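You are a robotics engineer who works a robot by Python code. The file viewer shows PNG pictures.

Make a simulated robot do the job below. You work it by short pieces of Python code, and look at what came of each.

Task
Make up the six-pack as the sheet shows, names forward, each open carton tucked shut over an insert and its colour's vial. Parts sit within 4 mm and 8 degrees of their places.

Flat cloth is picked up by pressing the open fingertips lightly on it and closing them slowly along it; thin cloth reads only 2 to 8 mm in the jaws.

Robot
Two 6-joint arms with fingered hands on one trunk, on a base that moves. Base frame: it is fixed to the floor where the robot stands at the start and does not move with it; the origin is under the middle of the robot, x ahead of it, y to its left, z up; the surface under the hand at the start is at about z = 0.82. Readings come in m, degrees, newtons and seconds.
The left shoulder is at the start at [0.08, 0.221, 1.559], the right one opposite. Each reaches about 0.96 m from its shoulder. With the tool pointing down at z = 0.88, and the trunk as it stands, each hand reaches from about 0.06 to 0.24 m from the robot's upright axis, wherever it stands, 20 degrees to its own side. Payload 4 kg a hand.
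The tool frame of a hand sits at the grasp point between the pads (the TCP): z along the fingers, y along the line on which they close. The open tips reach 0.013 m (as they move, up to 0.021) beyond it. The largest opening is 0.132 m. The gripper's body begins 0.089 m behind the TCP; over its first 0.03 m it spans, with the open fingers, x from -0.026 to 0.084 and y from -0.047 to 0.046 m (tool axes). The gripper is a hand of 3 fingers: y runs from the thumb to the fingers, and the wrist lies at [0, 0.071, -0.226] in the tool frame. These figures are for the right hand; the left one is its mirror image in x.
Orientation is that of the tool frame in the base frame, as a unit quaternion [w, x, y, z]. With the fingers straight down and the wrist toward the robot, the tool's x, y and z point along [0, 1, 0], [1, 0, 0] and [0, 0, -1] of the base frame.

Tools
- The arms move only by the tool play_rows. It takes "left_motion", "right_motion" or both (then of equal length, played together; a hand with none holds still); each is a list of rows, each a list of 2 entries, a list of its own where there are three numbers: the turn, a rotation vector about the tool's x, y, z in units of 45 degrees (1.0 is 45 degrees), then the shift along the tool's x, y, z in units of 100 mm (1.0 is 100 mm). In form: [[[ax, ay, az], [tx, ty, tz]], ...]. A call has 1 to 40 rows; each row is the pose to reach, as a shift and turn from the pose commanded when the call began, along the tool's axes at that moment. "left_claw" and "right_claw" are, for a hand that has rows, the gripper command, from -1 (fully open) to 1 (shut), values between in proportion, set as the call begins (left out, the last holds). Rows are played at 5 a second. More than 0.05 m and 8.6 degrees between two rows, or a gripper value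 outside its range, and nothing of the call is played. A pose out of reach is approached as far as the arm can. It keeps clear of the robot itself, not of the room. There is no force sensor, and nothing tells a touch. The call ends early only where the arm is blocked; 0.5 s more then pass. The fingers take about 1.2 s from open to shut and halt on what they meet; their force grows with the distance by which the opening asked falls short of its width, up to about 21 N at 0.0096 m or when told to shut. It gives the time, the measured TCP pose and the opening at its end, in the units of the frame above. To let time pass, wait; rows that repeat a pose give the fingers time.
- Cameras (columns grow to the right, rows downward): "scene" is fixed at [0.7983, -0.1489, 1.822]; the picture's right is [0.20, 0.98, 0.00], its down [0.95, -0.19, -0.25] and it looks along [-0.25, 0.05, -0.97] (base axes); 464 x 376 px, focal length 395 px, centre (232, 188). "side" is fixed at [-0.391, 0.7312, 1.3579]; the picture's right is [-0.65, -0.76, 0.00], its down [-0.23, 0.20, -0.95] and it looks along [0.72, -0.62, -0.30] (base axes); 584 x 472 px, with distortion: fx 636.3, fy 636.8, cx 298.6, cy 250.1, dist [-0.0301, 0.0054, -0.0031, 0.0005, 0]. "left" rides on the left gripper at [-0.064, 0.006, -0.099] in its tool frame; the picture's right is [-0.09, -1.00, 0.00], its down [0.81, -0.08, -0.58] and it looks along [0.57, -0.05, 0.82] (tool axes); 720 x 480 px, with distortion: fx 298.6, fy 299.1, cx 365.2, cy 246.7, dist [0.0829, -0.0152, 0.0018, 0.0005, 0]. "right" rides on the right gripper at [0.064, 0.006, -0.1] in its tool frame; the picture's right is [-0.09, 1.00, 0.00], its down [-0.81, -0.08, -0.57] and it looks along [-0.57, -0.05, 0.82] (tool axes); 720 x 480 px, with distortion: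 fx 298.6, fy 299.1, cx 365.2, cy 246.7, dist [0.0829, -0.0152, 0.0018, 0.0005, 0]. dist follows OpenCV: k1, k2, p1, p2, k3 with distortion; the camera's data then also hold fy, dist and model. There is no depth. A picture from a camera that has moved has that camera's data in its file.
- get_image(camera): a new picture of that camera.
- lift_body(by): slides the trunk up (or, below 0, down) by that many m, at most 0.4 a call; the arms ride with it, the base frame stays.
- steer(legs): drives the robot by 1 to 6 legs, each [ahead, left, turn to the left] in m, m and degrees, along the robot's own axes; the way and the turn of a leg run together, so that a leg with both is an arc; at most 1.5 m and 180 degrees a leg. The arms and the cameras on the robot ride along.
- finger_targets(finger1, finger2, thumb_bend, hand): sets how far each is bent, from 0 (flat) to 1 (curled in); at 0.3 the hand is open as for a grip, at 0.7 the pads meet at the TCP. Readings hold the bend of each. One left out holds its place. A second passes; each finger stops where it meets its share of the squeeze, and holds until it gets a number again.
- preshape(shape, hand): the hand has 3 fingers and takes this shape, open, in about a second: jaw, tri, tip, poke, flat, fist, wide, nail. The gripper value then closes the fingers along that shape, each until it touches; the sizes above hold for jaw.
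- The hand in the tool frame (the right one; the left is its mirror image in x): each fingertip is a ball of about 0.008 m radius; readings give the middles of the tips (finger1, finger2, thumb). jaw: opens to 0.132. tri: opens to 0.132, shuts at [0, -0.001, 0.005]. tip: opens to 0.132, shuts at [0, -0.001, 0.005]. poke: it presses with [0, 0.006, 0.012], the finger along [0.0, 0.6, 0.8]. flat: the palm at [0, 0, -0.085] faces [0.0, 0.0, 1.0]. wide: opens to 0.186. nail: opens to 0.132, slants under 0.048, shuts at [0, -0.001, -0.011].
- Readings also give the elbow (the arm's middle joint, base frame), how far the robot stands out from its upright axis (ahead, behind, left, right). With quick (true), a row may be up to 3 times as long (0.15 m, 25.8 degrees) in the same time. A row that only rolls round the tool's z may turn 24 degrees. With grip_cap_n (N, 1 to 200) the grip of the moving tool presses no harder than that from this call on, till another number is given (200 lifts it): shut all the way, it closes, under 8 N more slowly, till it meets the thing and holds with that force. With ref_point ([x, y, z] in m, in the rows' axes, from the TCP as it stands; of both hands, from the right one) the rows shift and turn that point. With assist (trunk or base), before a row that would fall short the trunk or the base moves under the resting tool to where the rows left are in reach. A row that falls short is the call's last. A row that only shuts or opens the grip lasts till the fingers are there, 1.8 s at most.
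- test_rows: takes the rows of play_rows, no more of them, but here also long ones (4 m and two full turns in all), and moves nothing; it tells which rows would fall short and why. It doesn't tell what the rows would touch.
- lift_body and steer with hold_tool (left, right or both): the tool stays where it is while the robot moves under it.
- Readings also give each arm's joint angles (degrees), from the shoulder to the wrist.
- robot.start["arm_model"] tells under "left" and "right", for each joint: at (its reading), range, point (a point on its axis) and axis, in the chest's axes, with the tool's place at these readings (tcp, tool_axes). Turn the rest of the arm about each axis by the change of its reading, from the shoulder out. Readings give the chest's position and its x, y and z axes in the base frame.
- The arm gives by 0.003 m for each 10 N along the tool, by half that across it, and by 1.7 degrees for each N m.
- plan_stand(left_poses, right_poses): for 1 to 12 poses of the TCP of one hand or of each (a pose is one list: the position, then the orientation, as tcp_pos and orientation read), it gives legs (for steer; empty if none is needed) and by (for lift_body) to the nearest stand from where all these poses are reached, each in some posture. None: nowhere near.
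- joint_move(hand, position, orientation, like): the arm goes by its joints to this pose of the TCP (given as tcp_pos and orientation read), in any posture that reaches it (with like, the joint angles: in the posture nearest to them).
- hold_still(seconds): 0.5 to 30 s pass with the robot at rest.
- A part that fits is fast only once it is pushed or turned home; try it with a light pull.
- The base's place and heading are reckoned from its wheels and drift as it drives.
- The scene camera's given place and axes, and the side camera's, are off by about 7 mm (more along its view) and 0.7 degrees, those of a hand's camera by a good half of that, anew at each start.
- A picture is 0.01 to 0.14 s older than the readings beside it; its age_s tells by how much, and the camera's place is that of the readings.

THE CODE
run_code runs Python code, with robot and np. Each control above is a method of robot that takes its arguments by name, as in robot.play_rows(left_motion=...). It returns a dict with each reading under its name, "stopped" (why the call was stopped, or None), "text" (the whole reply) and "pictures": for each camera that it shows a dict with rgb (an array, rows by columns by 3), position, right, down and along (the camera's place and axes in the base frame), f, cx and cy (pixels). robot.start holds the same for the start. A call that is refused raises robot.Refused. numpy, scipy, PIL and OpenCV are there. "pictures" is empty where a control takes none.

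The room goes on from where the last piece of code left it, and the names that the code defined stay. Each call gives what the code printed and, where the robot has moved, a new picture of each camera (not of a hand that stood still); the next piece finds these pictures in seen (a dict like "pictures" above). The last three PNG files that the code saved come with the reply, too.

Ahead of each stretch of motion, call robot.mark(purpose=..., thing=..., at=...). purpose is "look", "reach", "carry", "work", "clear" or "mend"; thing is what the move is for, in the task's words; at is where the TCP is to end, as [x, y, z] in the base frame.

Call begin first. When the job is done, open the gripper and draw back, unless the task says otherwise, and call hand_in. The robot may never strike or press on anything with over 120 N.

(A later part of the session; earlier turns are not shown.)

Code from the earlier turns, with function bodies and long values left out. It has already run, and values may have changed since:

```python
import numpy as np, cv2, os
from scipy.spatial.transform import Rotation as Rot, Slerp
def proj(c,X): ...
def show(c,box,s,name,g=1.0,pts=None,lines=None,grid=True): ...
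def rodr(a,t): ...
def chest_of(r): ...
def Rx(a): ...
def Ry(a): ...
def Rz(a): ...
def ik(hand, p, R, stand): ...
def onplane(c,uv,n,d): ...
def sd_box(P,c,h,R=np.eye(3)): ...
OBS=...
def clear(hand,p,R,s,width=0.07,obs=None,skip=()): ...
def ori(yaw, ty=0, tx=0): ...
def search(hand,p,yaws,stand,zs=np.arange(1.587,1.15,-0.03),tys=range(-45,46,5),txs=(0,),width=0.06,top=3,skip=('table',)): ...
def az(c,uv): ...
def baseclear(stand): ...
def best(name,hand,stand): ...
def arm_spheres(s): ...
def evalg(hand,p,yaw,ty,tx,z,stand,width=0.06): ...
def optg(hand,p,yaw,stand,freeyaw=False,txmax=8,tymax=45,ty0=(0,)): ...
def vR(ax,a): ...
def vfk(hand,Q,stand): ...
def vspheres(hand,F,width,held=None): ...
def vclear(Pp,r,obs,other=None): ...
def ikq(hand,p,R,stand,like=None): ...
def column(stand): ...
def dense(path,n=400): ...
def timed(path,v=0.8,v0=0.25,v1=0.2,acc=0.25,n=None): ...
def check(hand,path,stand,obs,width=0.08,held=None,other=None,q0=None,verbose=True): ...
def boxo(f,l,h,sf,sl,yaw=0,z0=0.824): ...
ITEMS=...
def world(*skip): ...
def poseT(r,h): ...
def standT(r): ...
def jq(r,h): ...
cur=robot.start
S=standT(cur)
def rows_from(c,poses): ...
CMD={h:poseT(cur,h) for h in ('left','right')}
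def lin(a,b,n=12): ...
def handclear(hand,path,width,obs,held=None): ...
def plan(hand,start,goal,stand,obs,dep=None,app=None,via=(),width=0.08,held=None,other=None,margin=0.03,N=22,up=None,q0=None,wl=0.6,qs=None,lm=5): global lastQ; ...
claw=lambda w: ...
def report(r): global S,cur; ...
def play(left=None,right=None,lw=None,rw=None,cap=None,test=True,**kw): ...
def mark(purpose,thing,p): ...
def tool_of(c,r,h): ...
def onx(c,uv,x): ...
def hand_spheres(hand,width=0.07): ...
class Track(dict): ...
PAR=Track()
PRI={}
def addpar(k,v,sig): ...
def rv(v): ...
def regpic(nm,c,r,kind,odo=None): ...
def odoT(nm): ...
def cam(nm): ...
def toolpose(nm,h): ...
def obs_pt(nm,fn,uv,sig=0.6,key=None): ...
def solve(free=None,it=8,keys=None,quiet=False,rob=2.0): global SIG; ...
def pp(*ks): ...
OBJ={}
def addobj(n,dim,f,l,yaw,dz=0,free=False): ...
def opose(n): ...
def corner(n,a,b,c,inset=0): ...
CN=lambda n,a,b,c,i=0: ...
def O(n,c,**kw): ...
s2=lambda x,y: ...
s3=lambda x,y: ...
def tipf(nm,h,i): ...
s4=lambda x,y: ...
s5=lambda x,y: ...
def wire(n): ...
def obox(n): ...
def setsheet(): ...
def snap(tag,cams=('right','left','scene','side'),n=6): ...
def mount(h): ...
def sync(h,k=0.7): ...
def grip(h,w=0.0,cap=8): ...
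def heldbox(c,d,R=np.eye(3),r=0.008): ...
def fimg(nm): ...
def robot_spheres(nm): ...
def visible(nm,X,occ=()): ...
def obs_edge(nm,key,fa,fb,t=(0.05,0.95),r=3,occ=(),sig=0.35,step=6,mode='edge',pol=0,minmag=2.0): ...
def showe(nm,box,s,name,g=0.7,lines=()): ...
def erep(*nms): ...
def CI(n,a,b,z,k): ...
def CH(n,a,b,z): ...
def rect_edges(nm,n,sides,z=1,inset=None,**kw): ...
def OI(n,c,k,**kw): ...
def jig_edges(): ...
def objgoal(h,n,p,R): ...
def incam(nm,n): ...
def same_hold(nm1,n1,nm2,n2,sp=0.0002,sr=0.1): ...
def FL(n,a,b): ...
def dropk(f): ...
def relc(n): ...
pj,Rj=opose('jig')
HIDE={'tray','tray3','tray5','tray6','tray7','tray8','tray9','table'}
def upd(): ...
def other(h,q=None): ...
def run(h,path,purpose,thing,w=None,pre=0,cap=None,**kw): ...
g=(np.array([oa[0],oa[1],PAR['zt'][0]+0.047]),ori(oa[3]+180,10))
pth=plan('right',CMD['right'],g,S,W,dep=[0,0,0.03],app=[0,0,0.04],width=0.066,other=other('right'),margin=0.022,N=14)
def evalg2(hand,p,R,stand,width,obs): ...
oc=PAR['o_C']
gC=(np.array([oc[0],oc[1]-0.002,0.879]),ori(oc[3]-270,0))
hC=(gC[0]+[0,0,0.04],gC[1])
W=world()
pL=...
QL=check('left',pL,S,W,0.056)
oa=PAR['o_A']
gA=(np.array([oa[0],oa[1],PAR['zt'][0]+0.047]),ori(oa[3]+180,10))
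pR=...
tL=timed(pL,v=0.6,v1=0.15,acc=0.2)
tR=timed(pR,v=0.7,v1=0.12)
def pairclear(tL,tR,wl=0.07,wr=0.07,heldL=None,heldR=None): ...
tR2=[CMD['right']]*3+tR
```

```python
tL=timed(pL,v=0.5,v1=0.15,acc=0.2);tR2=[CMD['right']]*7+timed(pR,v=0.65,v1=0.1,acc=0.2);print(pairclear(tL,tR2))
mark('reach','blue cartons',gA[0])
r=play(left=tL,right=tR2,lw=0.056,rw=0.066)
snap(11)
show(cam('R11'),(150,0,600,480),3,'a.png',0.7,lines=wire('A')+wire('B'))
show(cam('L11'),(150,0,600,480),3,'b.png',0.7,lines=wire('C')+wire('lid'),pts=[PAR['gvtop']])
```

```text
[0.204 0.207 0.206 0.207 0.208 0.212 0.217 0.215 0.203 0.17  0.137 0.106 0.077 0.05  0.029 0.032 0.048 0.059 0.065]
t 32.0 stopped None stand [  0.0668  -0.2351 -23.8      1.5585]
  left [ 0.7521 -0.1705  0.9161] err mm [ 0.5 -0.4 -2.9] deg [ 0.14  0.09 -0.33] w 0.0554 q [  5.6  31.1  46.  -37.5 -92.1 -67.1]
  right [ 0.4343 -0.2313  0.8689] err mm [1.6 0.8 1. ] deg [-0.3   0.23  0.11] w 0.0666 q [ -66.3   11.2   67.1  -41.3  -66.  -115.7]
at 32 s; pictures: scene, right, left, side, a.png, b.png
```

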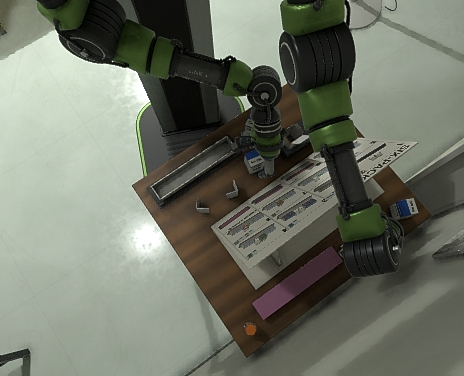

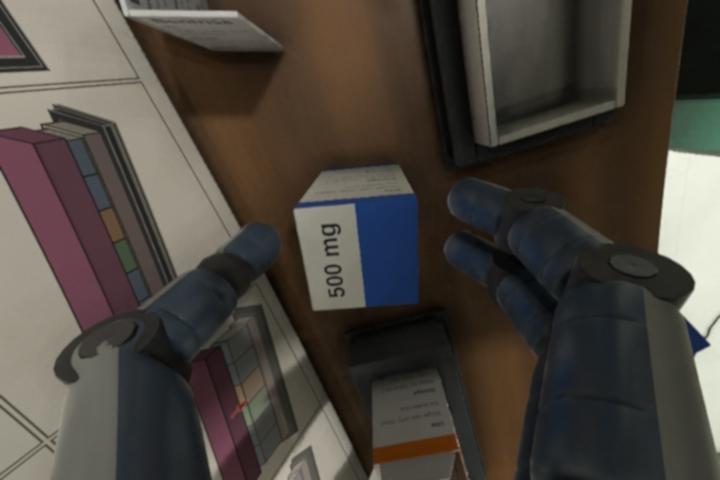

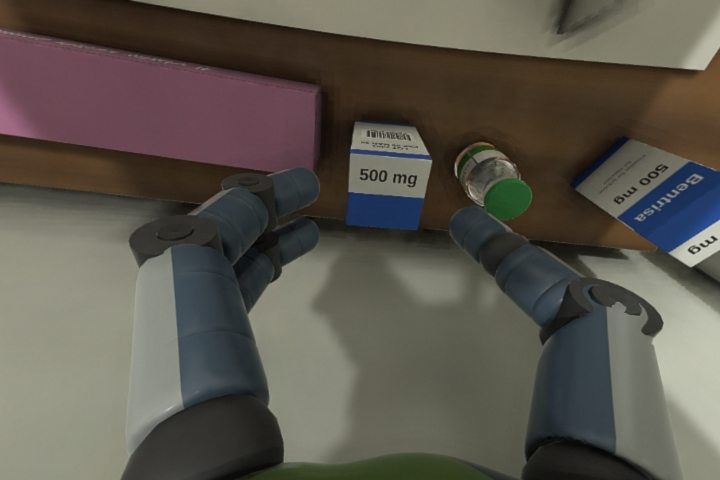

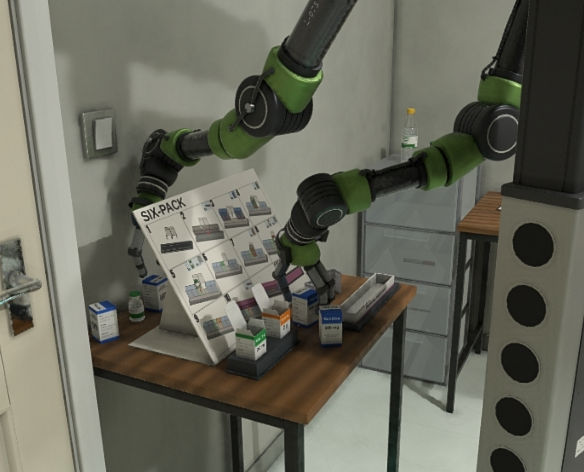

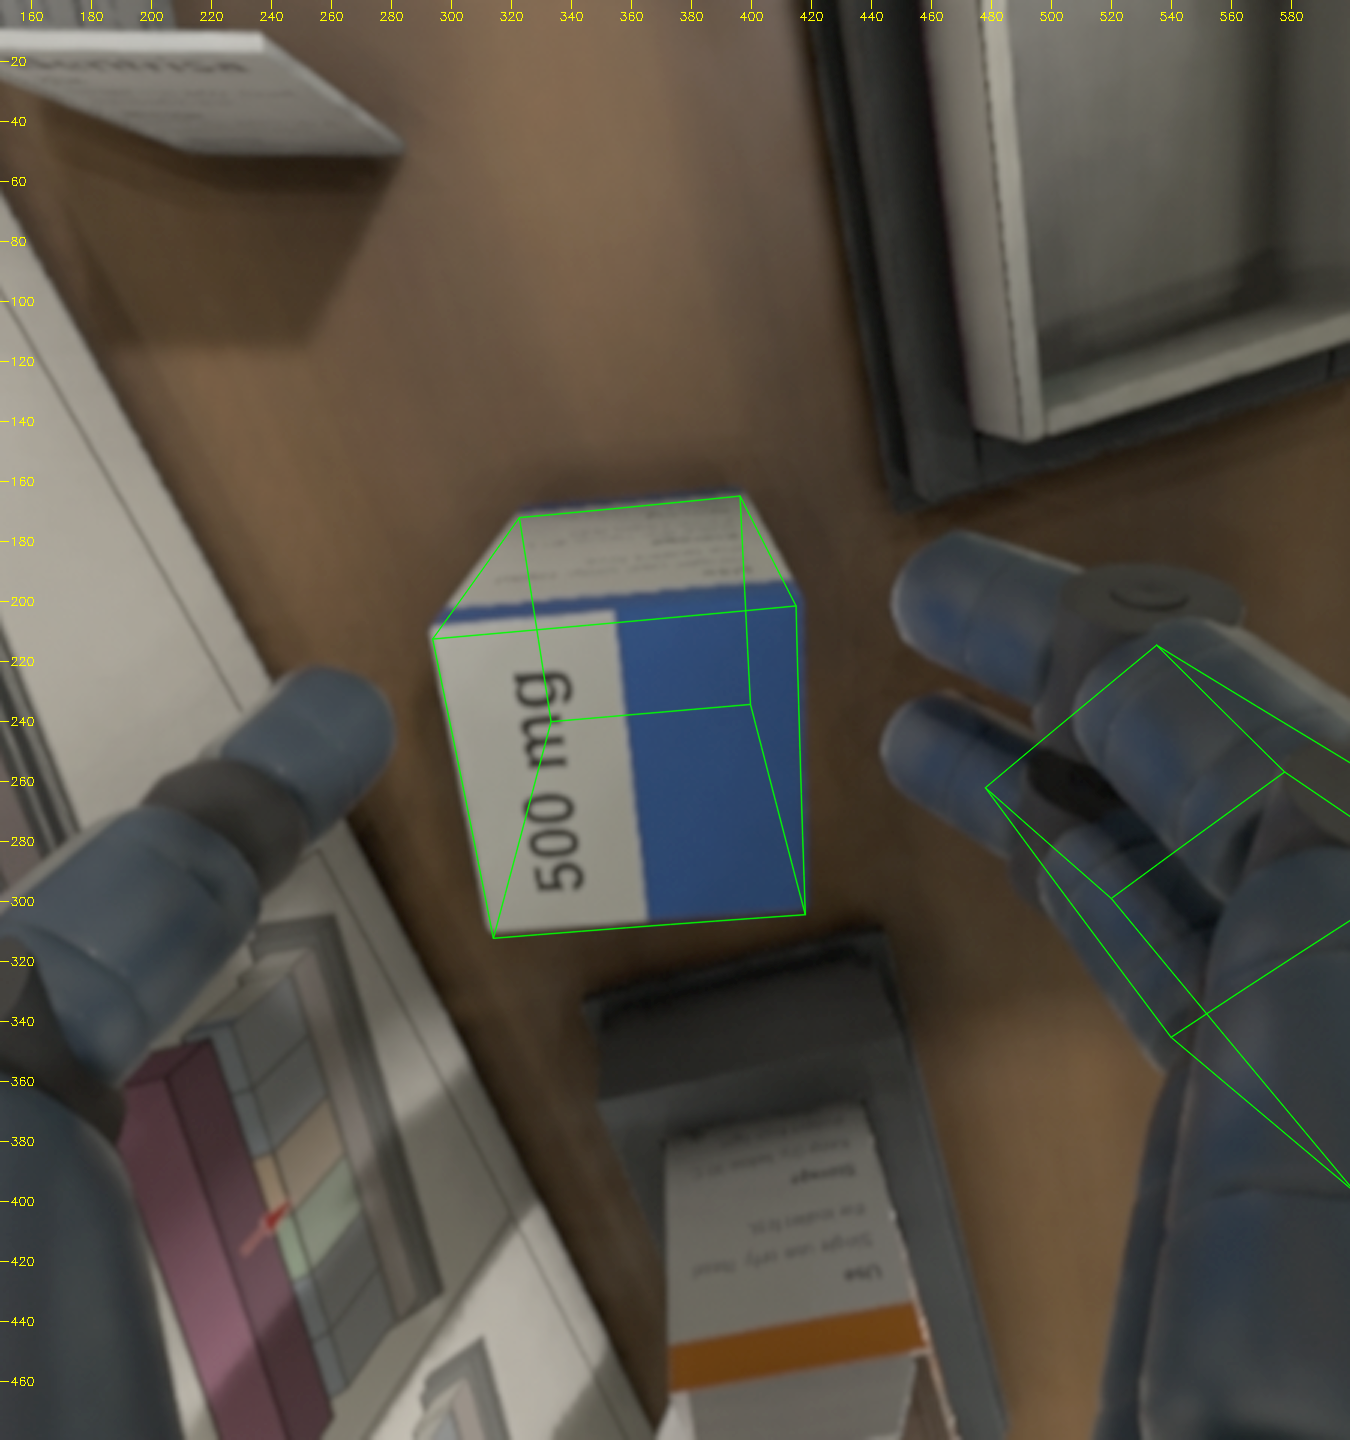

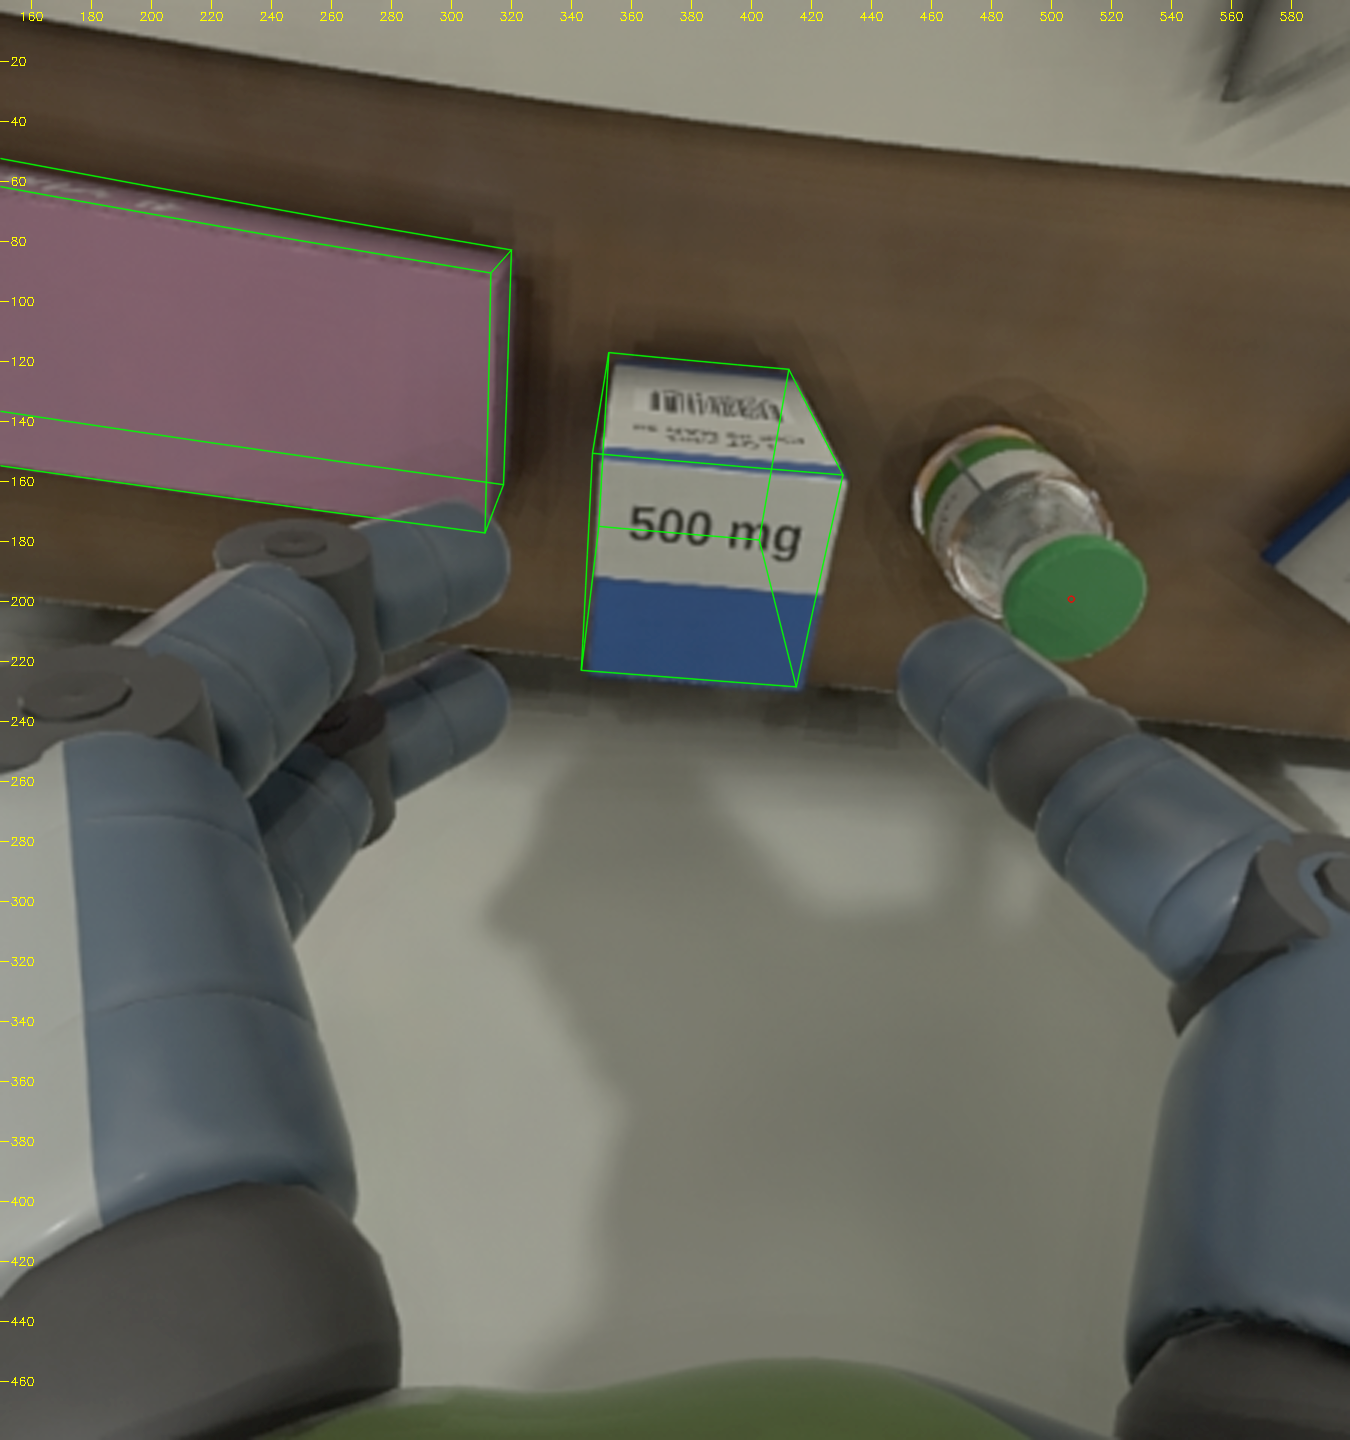

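```python
def box_edges(nm,n,r=1.8,occ=(),skip=(),t=(0.12,0.88),sig=0.35,only=None):
    p,R=opose(n);d=PAR[OBJ[n]];cpos=(cam(nm)['position']-p)@R-[0,0,d[2]/2]
    vis=lambda ax,s:cpos[ax]*s>d[ax]/2
    E=[]
    for a in (-1,1):
        for b in (-1,1): E.append(((a,b,0),(a,b,1),vis(0,a),vis(1,b)))
        for z in (0,1): E.append(((a,-1,z),(a,1,z),vis(0,a),vis(2,2*z-1)));E.append(((-1,a,z),(1,a,z),vis(1,a),vis(2,2*z-1)))
    for c0,c1,v0,v1 in E:
        if (v0 or v1) and (c0,c1) not in skip and (only!='sil' or v0!=v1): obs_edge(nm,(n,c0,c1),CN(n,*c0),CN(n,*c1),r=r,occ=occ,t=t,sig=sig)
for c,uv in {(1,-1,1):(292.3,208.5),(-1,-1,1):(417.7,198),(1,1,1):(312.5,310.3),(-1,1,1):(419.3,303.3),(1,-1,0):(322.7,169),(-1,-1,0):(398,162.7)}.items(): O('A',c,R11=uv)
for c,uv in {(1,1,1):(349.3,151.7),(1,-1,1):(432.5,159.3),(-1,1,1):(345,224),(-1,-1,1):(417,229.5),(1,1,0):(354,119.5),(1,-1,0):(414,124.5)}.items(): O('C',c,L11=uv)
O('gvtop',None,L11=(507.5,198.7));O('D',(-1,-1,0),L11=(569.5,184.5));O('D',(-1,1,0),L11=(624.5,136.5));O('lid',(-1,1,1),L11=(314.7,92.5));O('lid',(-1,1,0),L11=(321,86));O('ftBL',None,L11=(705,69.5))
O('T',(1,1,1),R11=(490,148));O('T',(-1,1,1),R11=(625.5,106.5))
dropk(lambda k:k in[('SD0','A',(-1,1,1)),('L0','A',(1,-1,1)),('L0','B',(1,1,0))])
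solve(it=5)
box_edges('R11','A',only='sil');box_edges('L11','C',only='sil');box_edges('L11','D',only='sil');rect_edges('L11','lid','B',r=2);rect_edges('L11','table','B',z=0,r=2,occ=['C','D'])
rect_edges('R11','T','FL',r=2);rect_edges('R11','T','FBL',inset='wall',r=2)
rect_edges('S11','T','FBLR',inset='mid',mode='ridge',r=1.2)
solve();pp('d_carton','o_A','o_C','o_D','gvtop','o_T','o_jig','d_tray','wall','c_left','c_right','zt','n_R11','n_L11');erep('R11','L11','S11')
showe('R11',(270,0,660,330),3.8,'a.png');showe('L11',(280,50,720,290),3.4,'b.png')
```

```text
cost 366 blocks 306 bad [(('R6', ('jig', 'floor')), 2.0)]
cost 423 blocks 333 bad [(('R0', 'tray', (1, 1, 1)), array([-1.7,  2.3])), (('R6', ('jig', 'floor')), 2.1), (('R11', 'T', (-1, 1, 1)), array([-1.6, -2.5]))]
d_carton [0.0383 0.0379 0.0668] +- [0.0001 0.0001 0.0003]
o_A [  0.4325  -0.2327   0.     -12.8245   0.       0.    ] +- [0.0005 0.0005 0.     0.2069 0.     0.    ]
o_C [  0.7519  -0.1682   0.     181.1178   0.       0.    ] +- [0.0007 0.0008 0.     0.2502 0.     0.    ]
o_D [ 0.753  -0.0085  0.     66.0578  0.      0.    ] +- [0.0009 0.001  0.     0.3774 0.     0.    ]
gvtop [ 0.7523 -0.1031  0.8783] +- [0.001  0.0011 0.0014]
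o_T [ 0.3512 -0.3662  0.0052 -0.9723  0.0235  0.1279] +- [0.0005 0.0004 0.0005 0.1663 0.0978 0.2777]
o_jig [ 0.3506 -0.366   0.     -0.8217  0.      0.    ] +- [0.0004 0.0004 0.     0.1116 0.     0.    ]
d_tray [0.0451 0.2387 0.0273] +- [0.0001 0.0004 0.0002]
wall [0.0028] +- [0.]
c_left [-0.0065  0.0049 -0.0067 -0.1131  0.3144  0.1618] +- [0.0009 0.0009 0.0008 0.1297 0.1241 0.1115]
c_right [ 0.0015 -0.0015  0.0008 -0.3075 -0.2168 -0.2128] +- [0.0004 0.0005 0.0006 0.0623 0.0837 0.0922]
zt [0.821] +- [0.0008]
n_R11 [-0.      0.0003  0.0008 -0.0959  0.0632  0.028 ] +- [0.0004 0.0004 0.0004 0.0819 0.0824 0.0861]
n_L11 [-0.0002 -0.0001 -0.0001 -0.0502  0.0475  0.0308] +- [0.0005 0.0004 0.0005 0.0872 0.0866 0.0834]
('R11', ('A', (-1, -1, 0), (-1, -1, 1))) 5 -0.16 0.04; ('R11', ('A', (-1, -1, 0), (1, -1, 0))) 10 -0.62 0.08; ('R11', ('A', (-1, -1, 1), (-1, 1, 1))) 13 0.07 0.14; ('R11', ('A', (1, -1, 0), (1, -1, 1))) 7 0.25 0.05; ('R11', ('A', (1, -1, 1), (1, 1, 1))) 13 -0.03 0.14; ('R11', ('A', (-1, 1, 1), (1, 1, 1))) 14 -0.01 0.07; ('L11', ('C', (-1, -1, 1), (-1, 1, 1))) 9 0.13 0.06; ('L11', ('C', (-1, -1, 1), (1, -1, 1))) 9 0.20 0.09; ('L11', ('C', (1, -1, 0), (1, -1, 1))) 5 0.34 0.05; ('L11', ('C', (1, 1, 0), (1, 1, 1))) 5 -0.08 0.13; ('L11', ('C', (-1, 1, 1), (1, 1, 1))) 9 0.03 0.22; ('L11', ('D', (-1, -1, 0), (-1, -1, 1))) 11 -0.11 0.44; ('L11', ('D', (-1, 1, 0), (-1, 1, 1))) 14 0.15 0.48; ('L11', ('D', (-1, -1, 0), (-1, 1, 0))) 10 -0.31 0.14; ('L11', ('D', (-1, -1, 1), (1, -1, 1))) 7 -0.04 0.12; ('L11', ('D', (1, -1, 1), (1, 1, 1))) 4 0.16 0.03; ('L11', ('lid', 'B', 1, None)) 37 -0.02 0.16; ('L11', ('table', 'B', 0, None)) 40 -0.03 0.31; ('R11', ('T', 'F', 1, None)) 9 0.13 0.09; ('R11', ('T', 'L', 1, None)) 20 -0.24 0.08; ('R11', ('T', 'F', 1, 'wall')) 8 -0.24 0.43; ('R11',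 ('T', 'B', 1, 'wall')) 15 0.07 0.09; ('R11', ('T', 'L', 1, 'wall')) 18 0.38 0.16; ('S11', ('T', 'F', 1, 'mid')) 25 0.07 0.08; ('S11', ('T', 'B', 1, 'mid')) 24 -0.18 0.12; ('S11', ('T', 'L', 1, 'mid')) 3 0.19 0.15; ('S11', ('T', 'R', 1, 'mid')) 5 -0.24 0.06;
at 32 s; pictures: a.png, b.png
```

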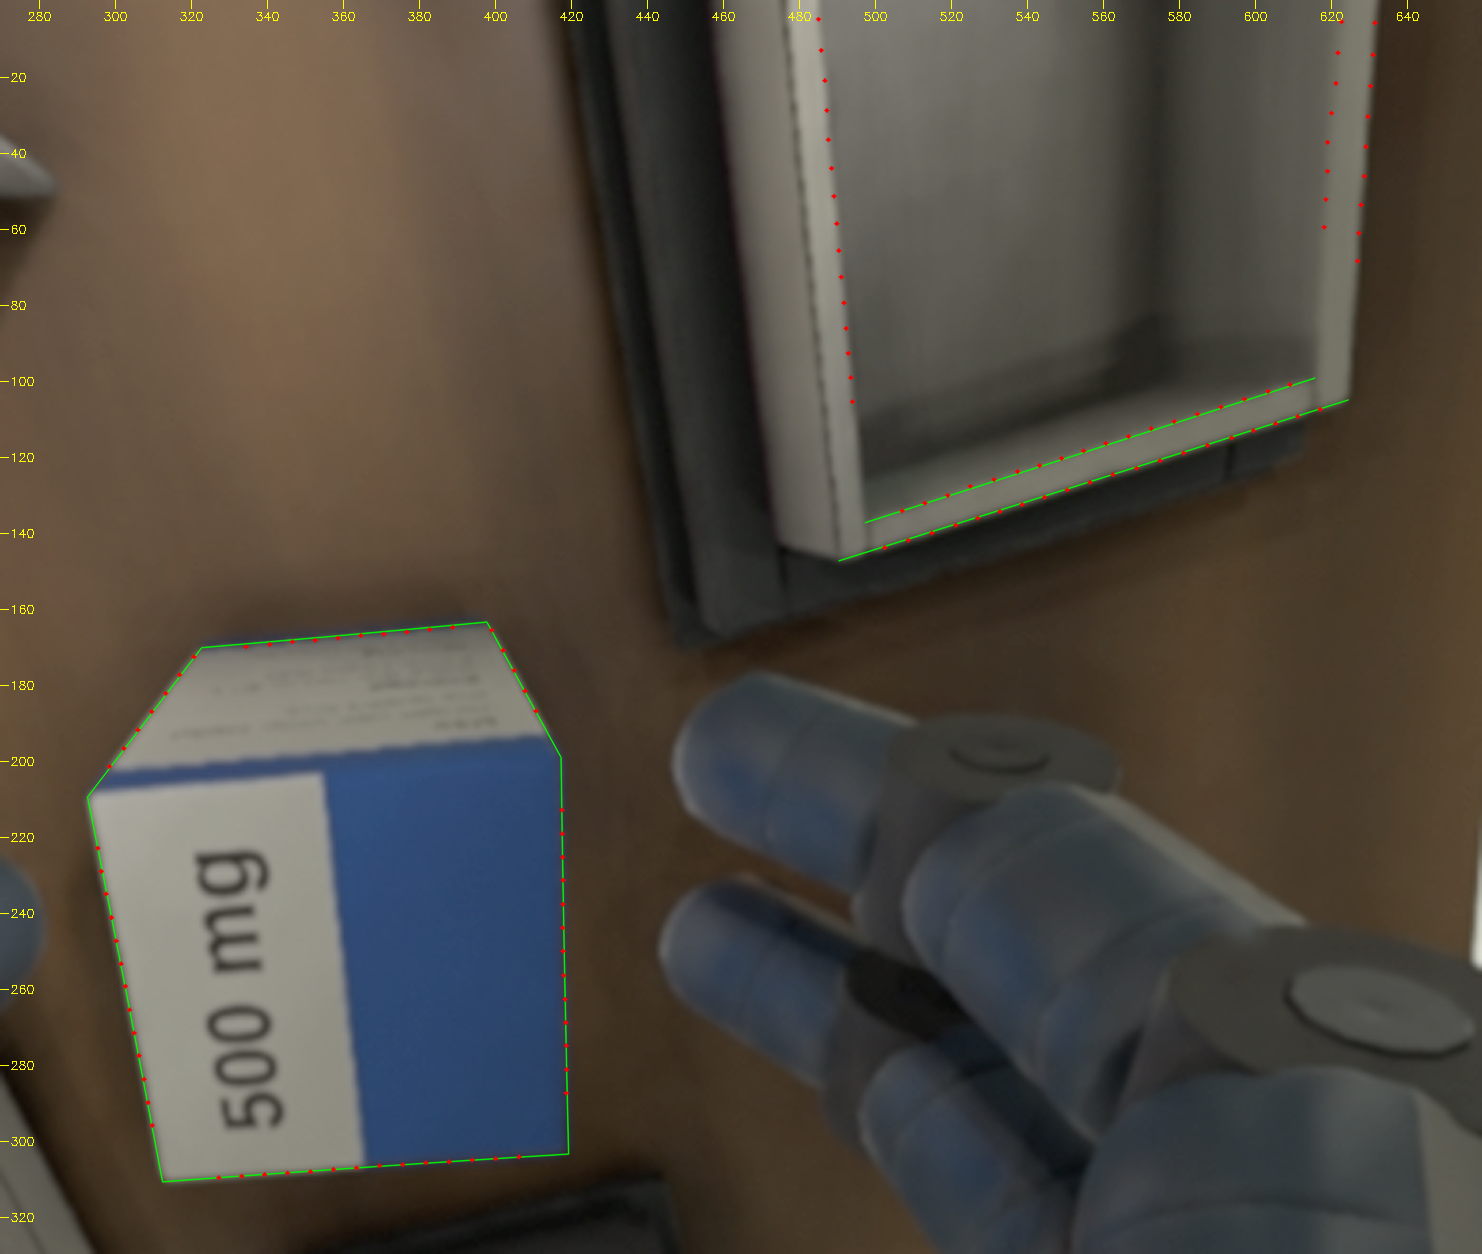

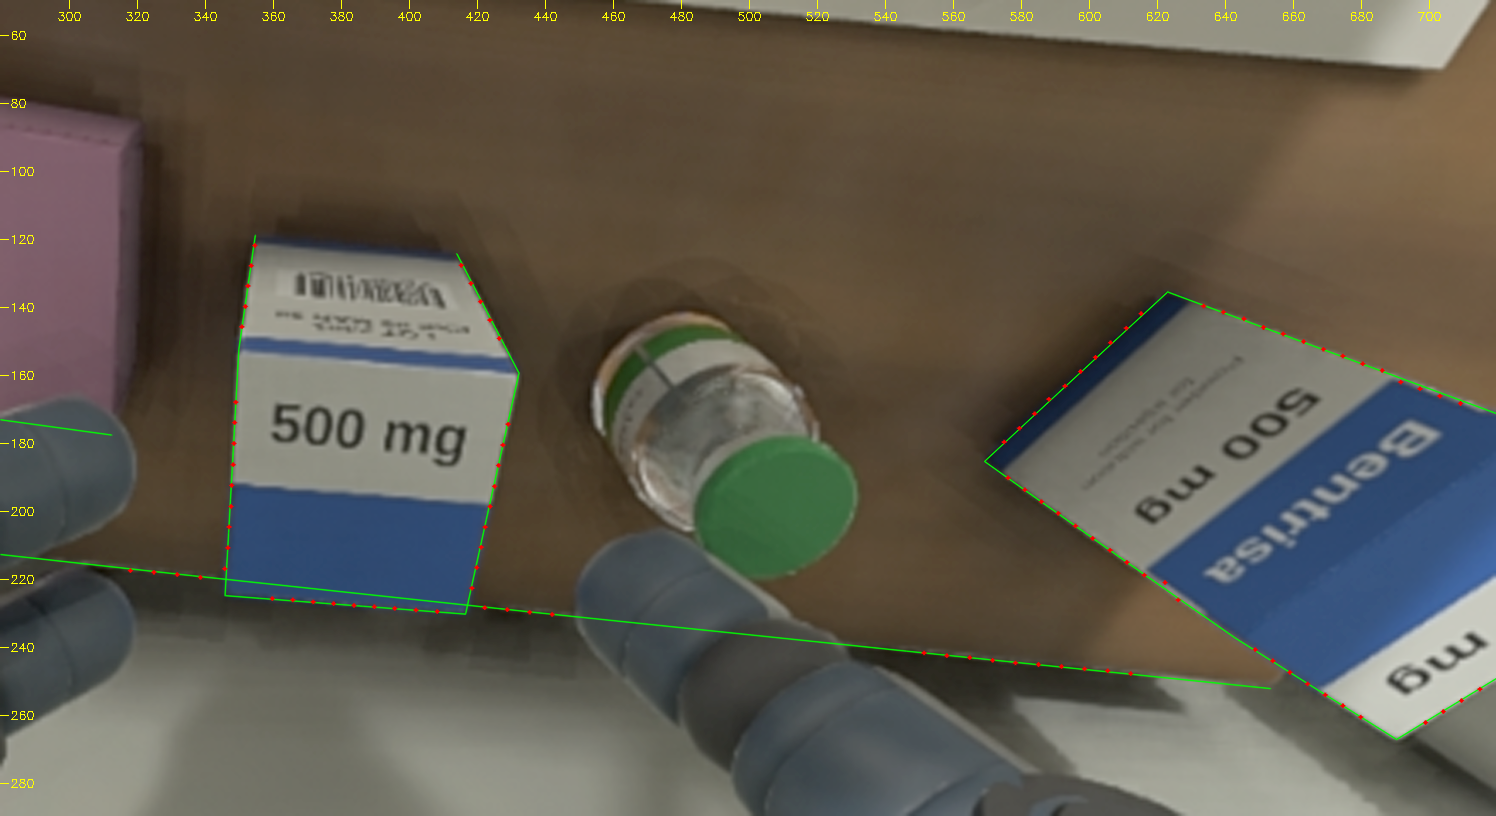

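```python
upd()
p,R=poseT(cur,'left');c=cam('L11');print('left tips proj',proj(c,[p+R@np.array(t) for t in cur['left_fingertips']]).round(1))
sync('left',0.8);sync('right',0.7)
oc=PAR['o_C'];gC=(np.array([oc[0],oc[1]-0.0015,0.878]),ori(oc[3]-270,0))
oa=PAR['o_A'];gA=(np.array([oa[0],oa[1],0.868]),ori(oa[3]+180,10))
check('left',lin(CMD['left'],gC),S,world(),0.056)
tL=timed([CMD['left'],(gC[0]+[0,0,0.028],gC[1]),gC],v=0.2,v0=0.1,v1=0.1)
mark('reach','blue cartons',gC[0])
r=play(left=tL,right=lin(CMD['right'],gA,4)[1:])
r=play(left=[CMD['left']],right=[CMD['right']],lw=0,rw=0,cap=10,test=False)
print(r['left_fingertips'],r['right_fingertips'])
snap(12,('left','right'))
```

```text
left tips proj [[298.5 182.3]
 [299.5 232.2]
 [469.2 225. ]]
left len 0.8 qmin [  5.  31.  29. -37. -92. -67.] qmax [  5.  37.  46. -37. -83. -60.] near {'sheet': (0.024, 59, 28), 'wall': (0.018, 0, 6), 'C': (0.007, 36, 24), 'gv': (0.007, 59, 23), 'lid': (0.016, 59, 19)}
t 34.3 stopped None stand [  0.0668  -0.2351 -23.8      1.5585]
  left [ 0.7507 -0.1709  0.8772] err mm [-1.2 -1.2 -0.8] deg [-0.13 -0.09  0.28] w 0.0554 q [  5.7  36.5  29.2 -37.4 -83.1 -59.7]
  right [ 0.4318 -0.2323  0.8661] err mm [-0.7  0.4 -1.9] deg [-0.01  0.06 -0.16] w 0.0666 q [ -66.3   10.6   67.3  -41.5  -65.8 -114.8]
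t 36.1 stopped None stand [  0.0668  -0.2351 -23.8      1.5585]
  left [ 0.7509 -0.1708  0.8773] err mm [-1.  -1.  -0.7] deg [-0.13 -0.09  0.28] w 0.0339 q [  5.7  36.6  29.3 -37.4 -83.1 -59.7]
  right [ 0.4319 -0.2322  0.866 ] err mm [-0.7  0.5 -2. ] deg [-0.01  0.06 -0.16] w 0.0345 q [ -66.3   10.6   67.3  -41.5  -65.8 -114.8]
[[-0.0113, 0.0259, 0.0048], [0.0119, 0.0262, 0.0051], [-0.0003, -0.0247, 0.0039]] [[0.012, 0.0264, 0.0052], [-0.0116, 0.0266, 0.0052], [-0.0002, -0.024, 0.0032]]
at 36 s; pictures: scene, right, left, side
```

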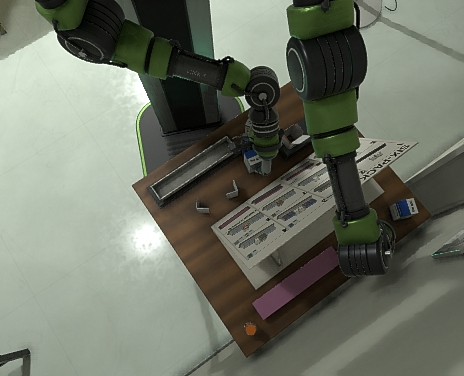

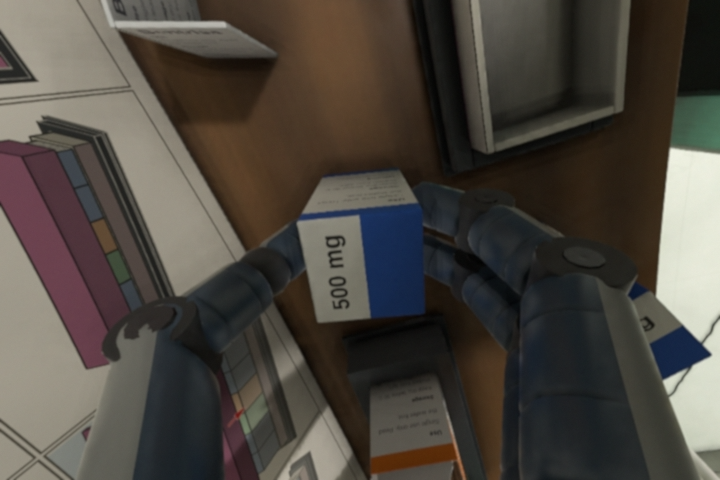

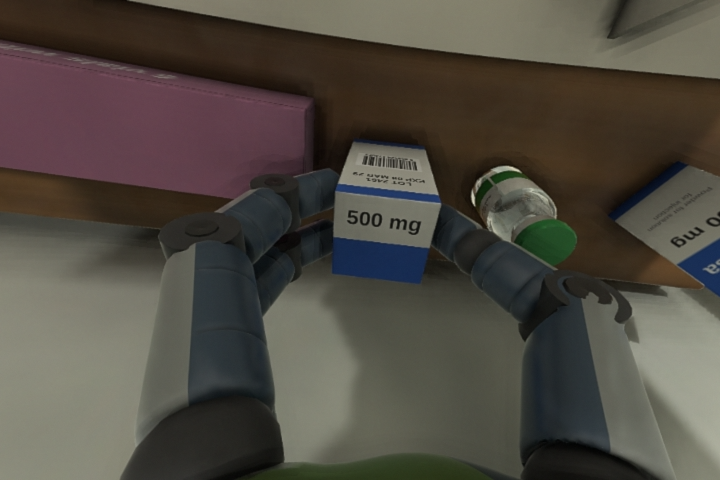

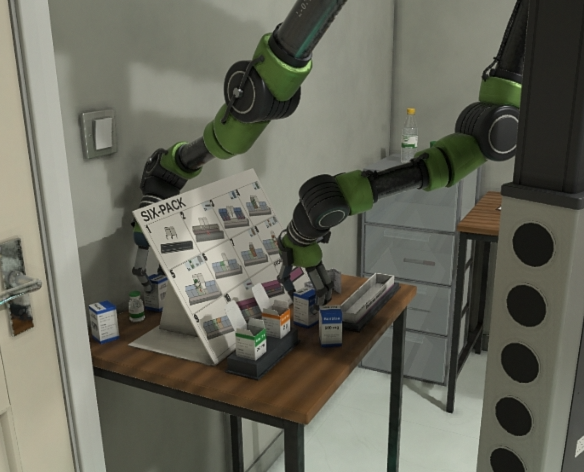

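```python
def place_rel(n_new,n_old,nm_old,nm_new,dim='d_carton'):
    # new object pose from the same pose in the camera
    pc,Rc=incam(nm_old,n_old);c=cam(nm_new);Rk=np.stack([c['right'],c['down'],c['along']])
    setobj(n_new,dim,c['position']+Rk.T@pc,Rk.T@Rc)
def setobj(n,dim,p,R,free=True):
    e=Rot.from_matrix(R).as_euler('ZXY',degrees=True);addobj(n,dim,p[0],p[1],e[0],p[2]-PAR['zt'][0],free);PAR['o_'+n][4:]=e[1:];PRI['o_'+n][0][4:]=e[1:];HIDE.add(n)
def copyobj(n,m,free=False):
    p,R=opose(m);setobj(n,OBJ[m],p,R,free)
def heldof(h,n,extra=0):
    p,R=CMD[h];c,hh,Ro=obox(n);return heldbox(R.T@(c-p),hh*2,R.T@Ro)
def trayp(y,z=0,x=0):
    p,R=opose('T');R=Rz(PAR['o_T'][3]);return p+R@np.array([x,y,z]),R
copyobj('A12','A');copyobj('C12','C')
for c,uv in {(1,-1,1):(298,221.5),(1,1,1):(317.5,322.7),(-1,1,1):(425.5,316),(1,-1,0):(322,175),(-1,-1,0):(399.5,169.3)}.items(): obs_pt('R12',CN('A12',*c),uv,2.0,key=('R12','A12',c))
for c,uv in {(1,1,1):(335,192),(1,-1,1):(442,204),(-1,1,1):(332,274),(-1,-1,1):(421,283),(1,1,0):(352.5,140),(1,-1,0):(424,146)}.items(): obs_pt('L12',CN('C12',*c),uv,2.0,key=('L12','C12',c))
solve(free=['o_A12','o_C12'],quiet=True)
box_edges('R12','A12',only='sil');box_edges('L12','C12',only='sil');rect_edges('R12','T','FL',r=3);rect_edges('R12','T','FBL',inset='wall',r=3);box_edges('L12','D',only='sil');rect_edges('L12','lid','B',r=2)
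solve(free=['o_A12','o_C12','n_R12','n_L12']);pp('o_A12','o_C12','n_R12','n_L12')
HA=heldof('right','A12');W=world('A')
ZR=PAR['d_tray'][2]
g=objgoal('right','A12',*trayp(-0.0915,ZR+0.004))
pR=plan('right',CMD['right'],g,S,W,dep=[0,0,0.02],app=[0,0,0.012],width=0.038,held=HA,other=other('right'),margin=0.02,N=14)
check('right',pR,S,W,0.038,HA,other('right'));print(np.array([x[0] for x in pR])[::2])
r=run('right',pR,'carry','blue carton',v=0.6,v0=0.15,v1=0.1,acc=0.2)
snap(13,('right','scene','side'))
place_rel('A13','A12','R12','R13')
show(cam('R13'),(220,0,500,340),4,'a.png',0.7,lines=wire('A13')+[(l,(255,0,0)) for l in wire('T')[1:2]])
```

```text
cost 83 blocks 32 bad [(('L12', 'C12', (1, 1, 0)), array([-2.4, -1.5])), (('L12', 'C12', (1, -1, 0)), array([-2.9, -0.2])), (('R12', ('A12', (1, -1, 0), (1, -1, 1))), 2.3), (('L12', ('C12', (1, -1, 0), (1, -1, 1))), 2.6), (('L12', ('C12', (1, 1, 0), (1, 1, 1))), 3.0)]
o_A12 [  0.4295  -0.2314   0.     -12.3805   0.       0.    ] +- [0.0001 0.0002 0.     0.251  0.     0.    ]
o_C12 [   0.7528   -0.1712    0.     -180.1337    0.        0.    ] +- [0.0001 0.0002 0.     0.2375 0.     0.    ]
n_R12 [ 0.0001  0.0001 -0.0005 -0.0781 -0.0017 -0.0192] +- [0.0002 0.0002 0.0001 0.0784 0.0724 0.0861]
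n_L12 [-0.0002  0.0001  0.0003  0.0204  0.0751 -0.0251] +- [0.0003 0.0002 0.0002 0.0771 0.0668 0.0279]
right len 5.6 qmin [ -66.  -22.   68.  -41.  -70. -161.] qmax [ -36.   10.  109.  -22.  -49. -116.] near {'table': (-0.001, 0, 25), 'B': (0.02, 0, 17), 'i1': (0.018, 18, 33), 'i2': (0.028, 37, 33), 'jig': (0.022, 0, 25), 'T': (0.002, 59, 27)}
[[ 0.4325 -0.2327  0.868 ]
 [ 0.4325 -0.2327  0.888 ]
 [ 0.4249 -0.2508  0.9031]
 [ 0.4138 -0.2796  0.9145]
 [ 0.4025 -0.3144  0.9212]
 [ 0.3906 -0.3512  0.9243]
 [ 0.3783 -0.3878  0.926 ]
 [ 0.3663 -0.4223  0.9262]
 [ 0.356  -0.4502  0.9223]
 [ 0.3529 -0.4583  0.9105]]
t 39.4 stopped None stand [  0.0668  -0.2351 -23.8      1.5588]
  left [ 0.7519 -0.1709  0.8778] err mm [ 0.  -1.2 -0.2] deg [-0.13 -0.09  0.28] w 0.0353 q [  5.7  36.6  29.1 -37.4 -83.  -59.6]
  right [ 0.3512 -0.4581  0.9034] err mm [-1.7  0.3 -1.1] deg [ 0.06 -0.44 -0.18] w 0.0342 q [ -37.2  -21.2  105.8  -22.9  -48.6 -159.1]
at 39 s; pictures: scene, right, side, a.png
```

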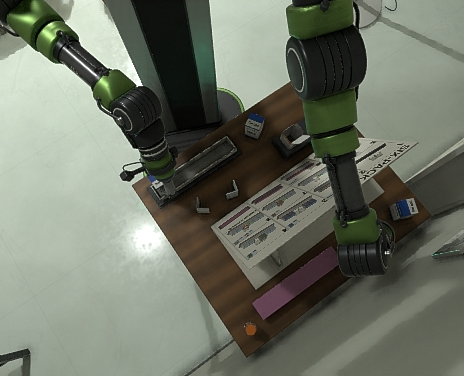

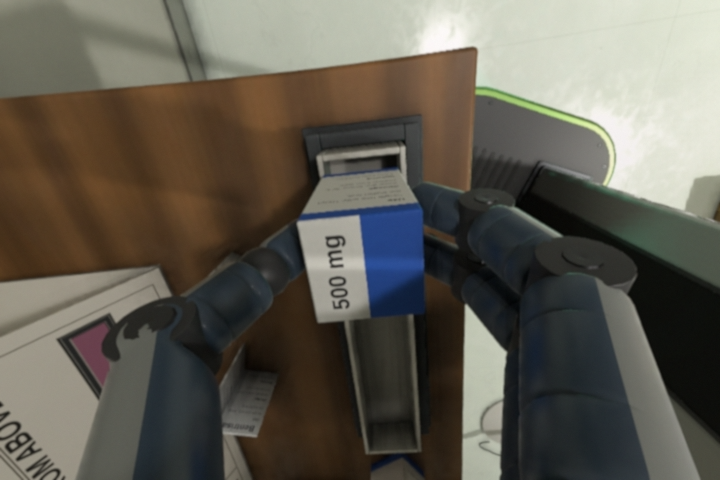

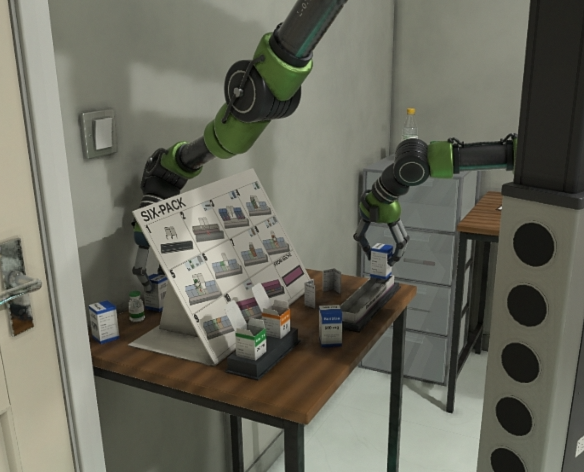

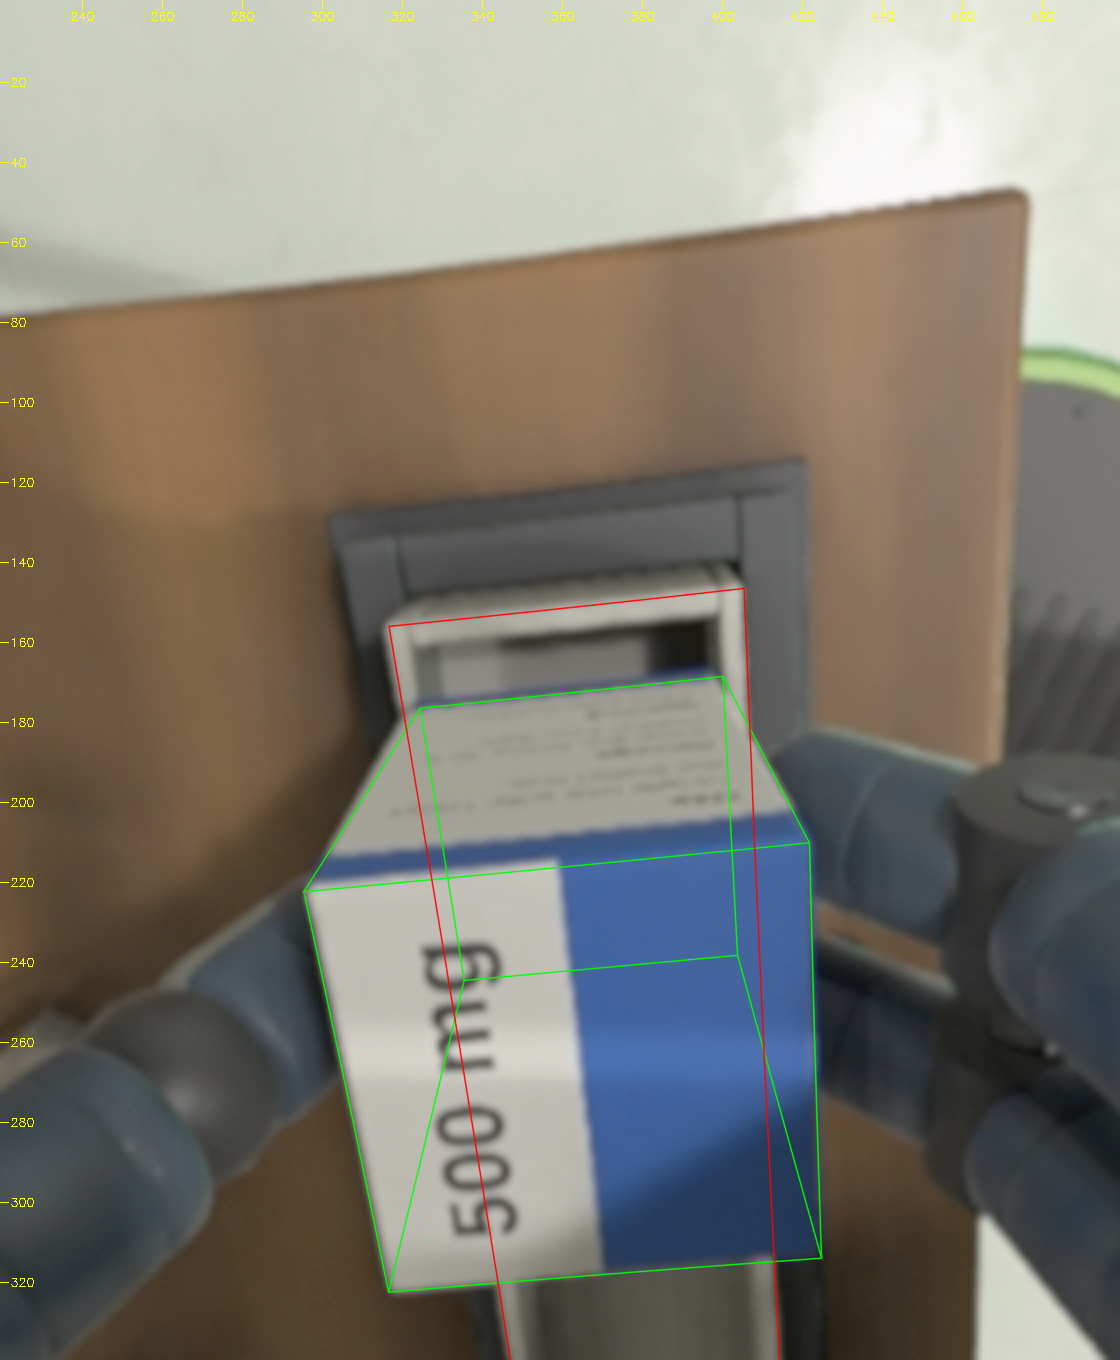

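```python
addpar('band',[0.0045,0.0605,0.0],[0.002,0.002,0.002])
def LP(n,fn):
    def f():
        p,R=opose(n);return p+R@np.array(fn(PAR[OBJ[n]]/[2,2,1]))
    return f
def carton_edges(nm,n,r=2.0,occ=(),low=True):
    dropk(lambda k:k[0]==nm and ((isinstance(k[1],tuple) and k[1][0]==n) or k[1]==n))
    p,R=opose(n);d=PAR[OBJ[n]];cp=(cam(nm)['position']-p)@R
    v=lambda ax,s:cp[ax]*s>d[ax]/2
    for a in (-1,1):
        for b in (-1,1):
            if v(0,a)!=v(1,b): obs_edge(nm,(n,'v',a,b),CN(n,a,b,0),CN(n,a,b,1),r=r,occ=occ,t=(0.1,0.85),step=4)
        if not v(0,a): obs_edge(nm,(n,'tx',a),CN(n,a,-1,1),CN(n,a,1,1),r=r,occ=occ,t=(0.1,0.9))
        if not v(1,a): obs_edge(nm,(n,'ty',a),CN(n,-1,a,1),CN(n,1,a,1),r=r,occ=occ,t=(0.1,0.9))
        if v(1,a):
            for j in ((0,1) if low else (1,)): obs_edge(nm,(n,'band',a,j),LP(n,lambda h,a=a,j=j:[-h[0],a*h[1],PAR['band'][j]]),LP(n,lambda h,a=a,j=j:[h[0],a*h[1],PAR['band'][j]]),r=r,occ=occ,t=(0.1,0.9),pol=0)
    if v(0,1):
        for j in ((0,1) if low else (1,)): obs_edge(nm,(n,'bandb',j),LP(n,lambda h,j=j:[h[0],-h[1],PAR['band'][j]]),LP(n,lambda h,j=j:[h[0],h[1],PAR['band'][j]]),r=r,occ=occ,t=(0.1,0.9))
    obs_edge(nm,(n,'lab'),LP(n,lambda h:[PAR['band'][2],-h[1],h[2]]),LP(n,lambda h:[PAR['band'][2],h[1],h[2]]),r=r,occ=occ,t=(0.1,0.9))
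for n in ('A12','C12'): PRI['o_'+n][1][2:]=[0.0005,10,2,2]
for it in range(2):
    for nm,n in (('R11','A'),('L11','C'),('R7','A'),('R12','A12'),('L12','C12'),('R13','A13')): carton_edges(nm,n,r=3 if it==0 else 1.5,occ=['tray7'] if nm=='R7' else ())
    rect_edges('R13','T','FBL',r=2,occ=['A13']);rect_edges('R13','T','FBR',inset='wall',r=2,occ=['A13'],t=(0.02,0.98))
    solve(it=4,free=None if it else ['band','o_A12','o_C12','o_A13','n_R13'],quiet=not it)
pp('band','d_carton','o_A12','o_C12','o_A13','o_T','n_R13','d_tray','wall');erep('R13')
def relT(n):
    p,R=opose('T')
    for a in (-1,1): print([((corner(n,a,b,0)-p)@R*1000).round(1).tolist() for b in (-1,1)])
    print('angles',Rot.from_matrix(R.T@opose(n)[1]).as_euler('ZXY',degrees=True).round(2),'inner half',(PAR['d_tray'][:2]/2-PAR['wall'][0])*1000)
relT('A13');showe('R13',(280,130,450,480),4,'a.png');showe('R13',(300,135,430,230),11,'b.png')
```

```text
cost 461 blocks 366 bad [(('L11', 'D', (-1, 1, 0)), array([-2.4, -1.7])), (('R11', 'T', (-1, 1, 1)), array([-1.8, -2.5])), (('L12', ('C12', 'v', 1, 1)), 4.3)]
band [ 0.006   0.0602 -0.0001] +- [0.0004 0.0003 0.    ]
d_carton [0.0379 0.0379 0.0675] +- [0.0001 0.0001 0.0002]
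o_A12 [  0.43    -0.2321  -0.0003 -12.6054  -0.2911  -0.849 ] +- [0.0005 0.0005 0.0003 0.2246 0.1737 0.1765]
o_C12 [   0.7524   -0.1681    0.0001 -178.8769   -2.9963   -0.3122] +- [0.0007 0.0008 0.0004 0.2835 0.2623 0.2071]
o_A13 [ 0.3506 -0.4581  0.0376 -1.0469 -0.4269 -1.0609] +- [0.0004 0.0004 0.0005 0.2175 0.1682 0.1918]
o_T [ 0.3516 -0.3661  0.0054 -0.8994  0.0048  0.025 ] +- [0.0004 0.0004 0.0004 0.1127 0.0911 0.2414]
n_R13 [-0.      0.0002  0.0003  0.0092  0.0227 -0.0317] +- [0.0004 0.0004 0.0004 0.0782 0.0852 0.0853]
d_tray [0.0451 0.2389 0.0272] +- [0.0001 0.0003 0.0002]
wall [0.0029] +- [0.]
('R13', ('A13', 'v', -1, -1)) 5 -0.30 0.40; ('R13', ('A13', 'tx', -1)) 14 0.04 0.26; ('R13', ('A13', 'band', -1, 0)) 11 -0.22 0.13; ('R13', ('A13', 'band', -1, 1)) 16 -0.07 0.09; ('R13', ('A13', 'v', 1, -1)) 9 0.26 0.15; ('R13', ('A13', 'tx', 1)) 14 -0.07 0.09; ('R13', ('A13', 'ty', 1)) 15 0.05 0.43; ('R13', ('A13', 'lab')) 14 -0.00 0.16; ('R13', ('T', 'F', 1, None)) 20 -0.37 0.11; ('R13', ('T', 'B', 1, None)) 19 0.16 0.07; ('R13', ('T', 'L', 1, None)) 9 0.01 0.08; ('R13', ('T', 'F', 1, 'wall')) 20 0.26 0.32; ('R13', ('T', 'B', 1, 'wall')) 20 -0.05 0.16; ('R13', ('T', 'R', 1, 'wall')) 12 0.03 0.25; 
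[[-18.6, -110.9, 32.0], [-18.5, -72.9, 31.8]]
[[19.3, -111.0, 32.8], [19.4, -73.0, 32.5]]
angles [-0.15 -0.43 -1.09] inner half [ 19.6937 116.6061]
at 39 s; pictures: a.png, b.png
```

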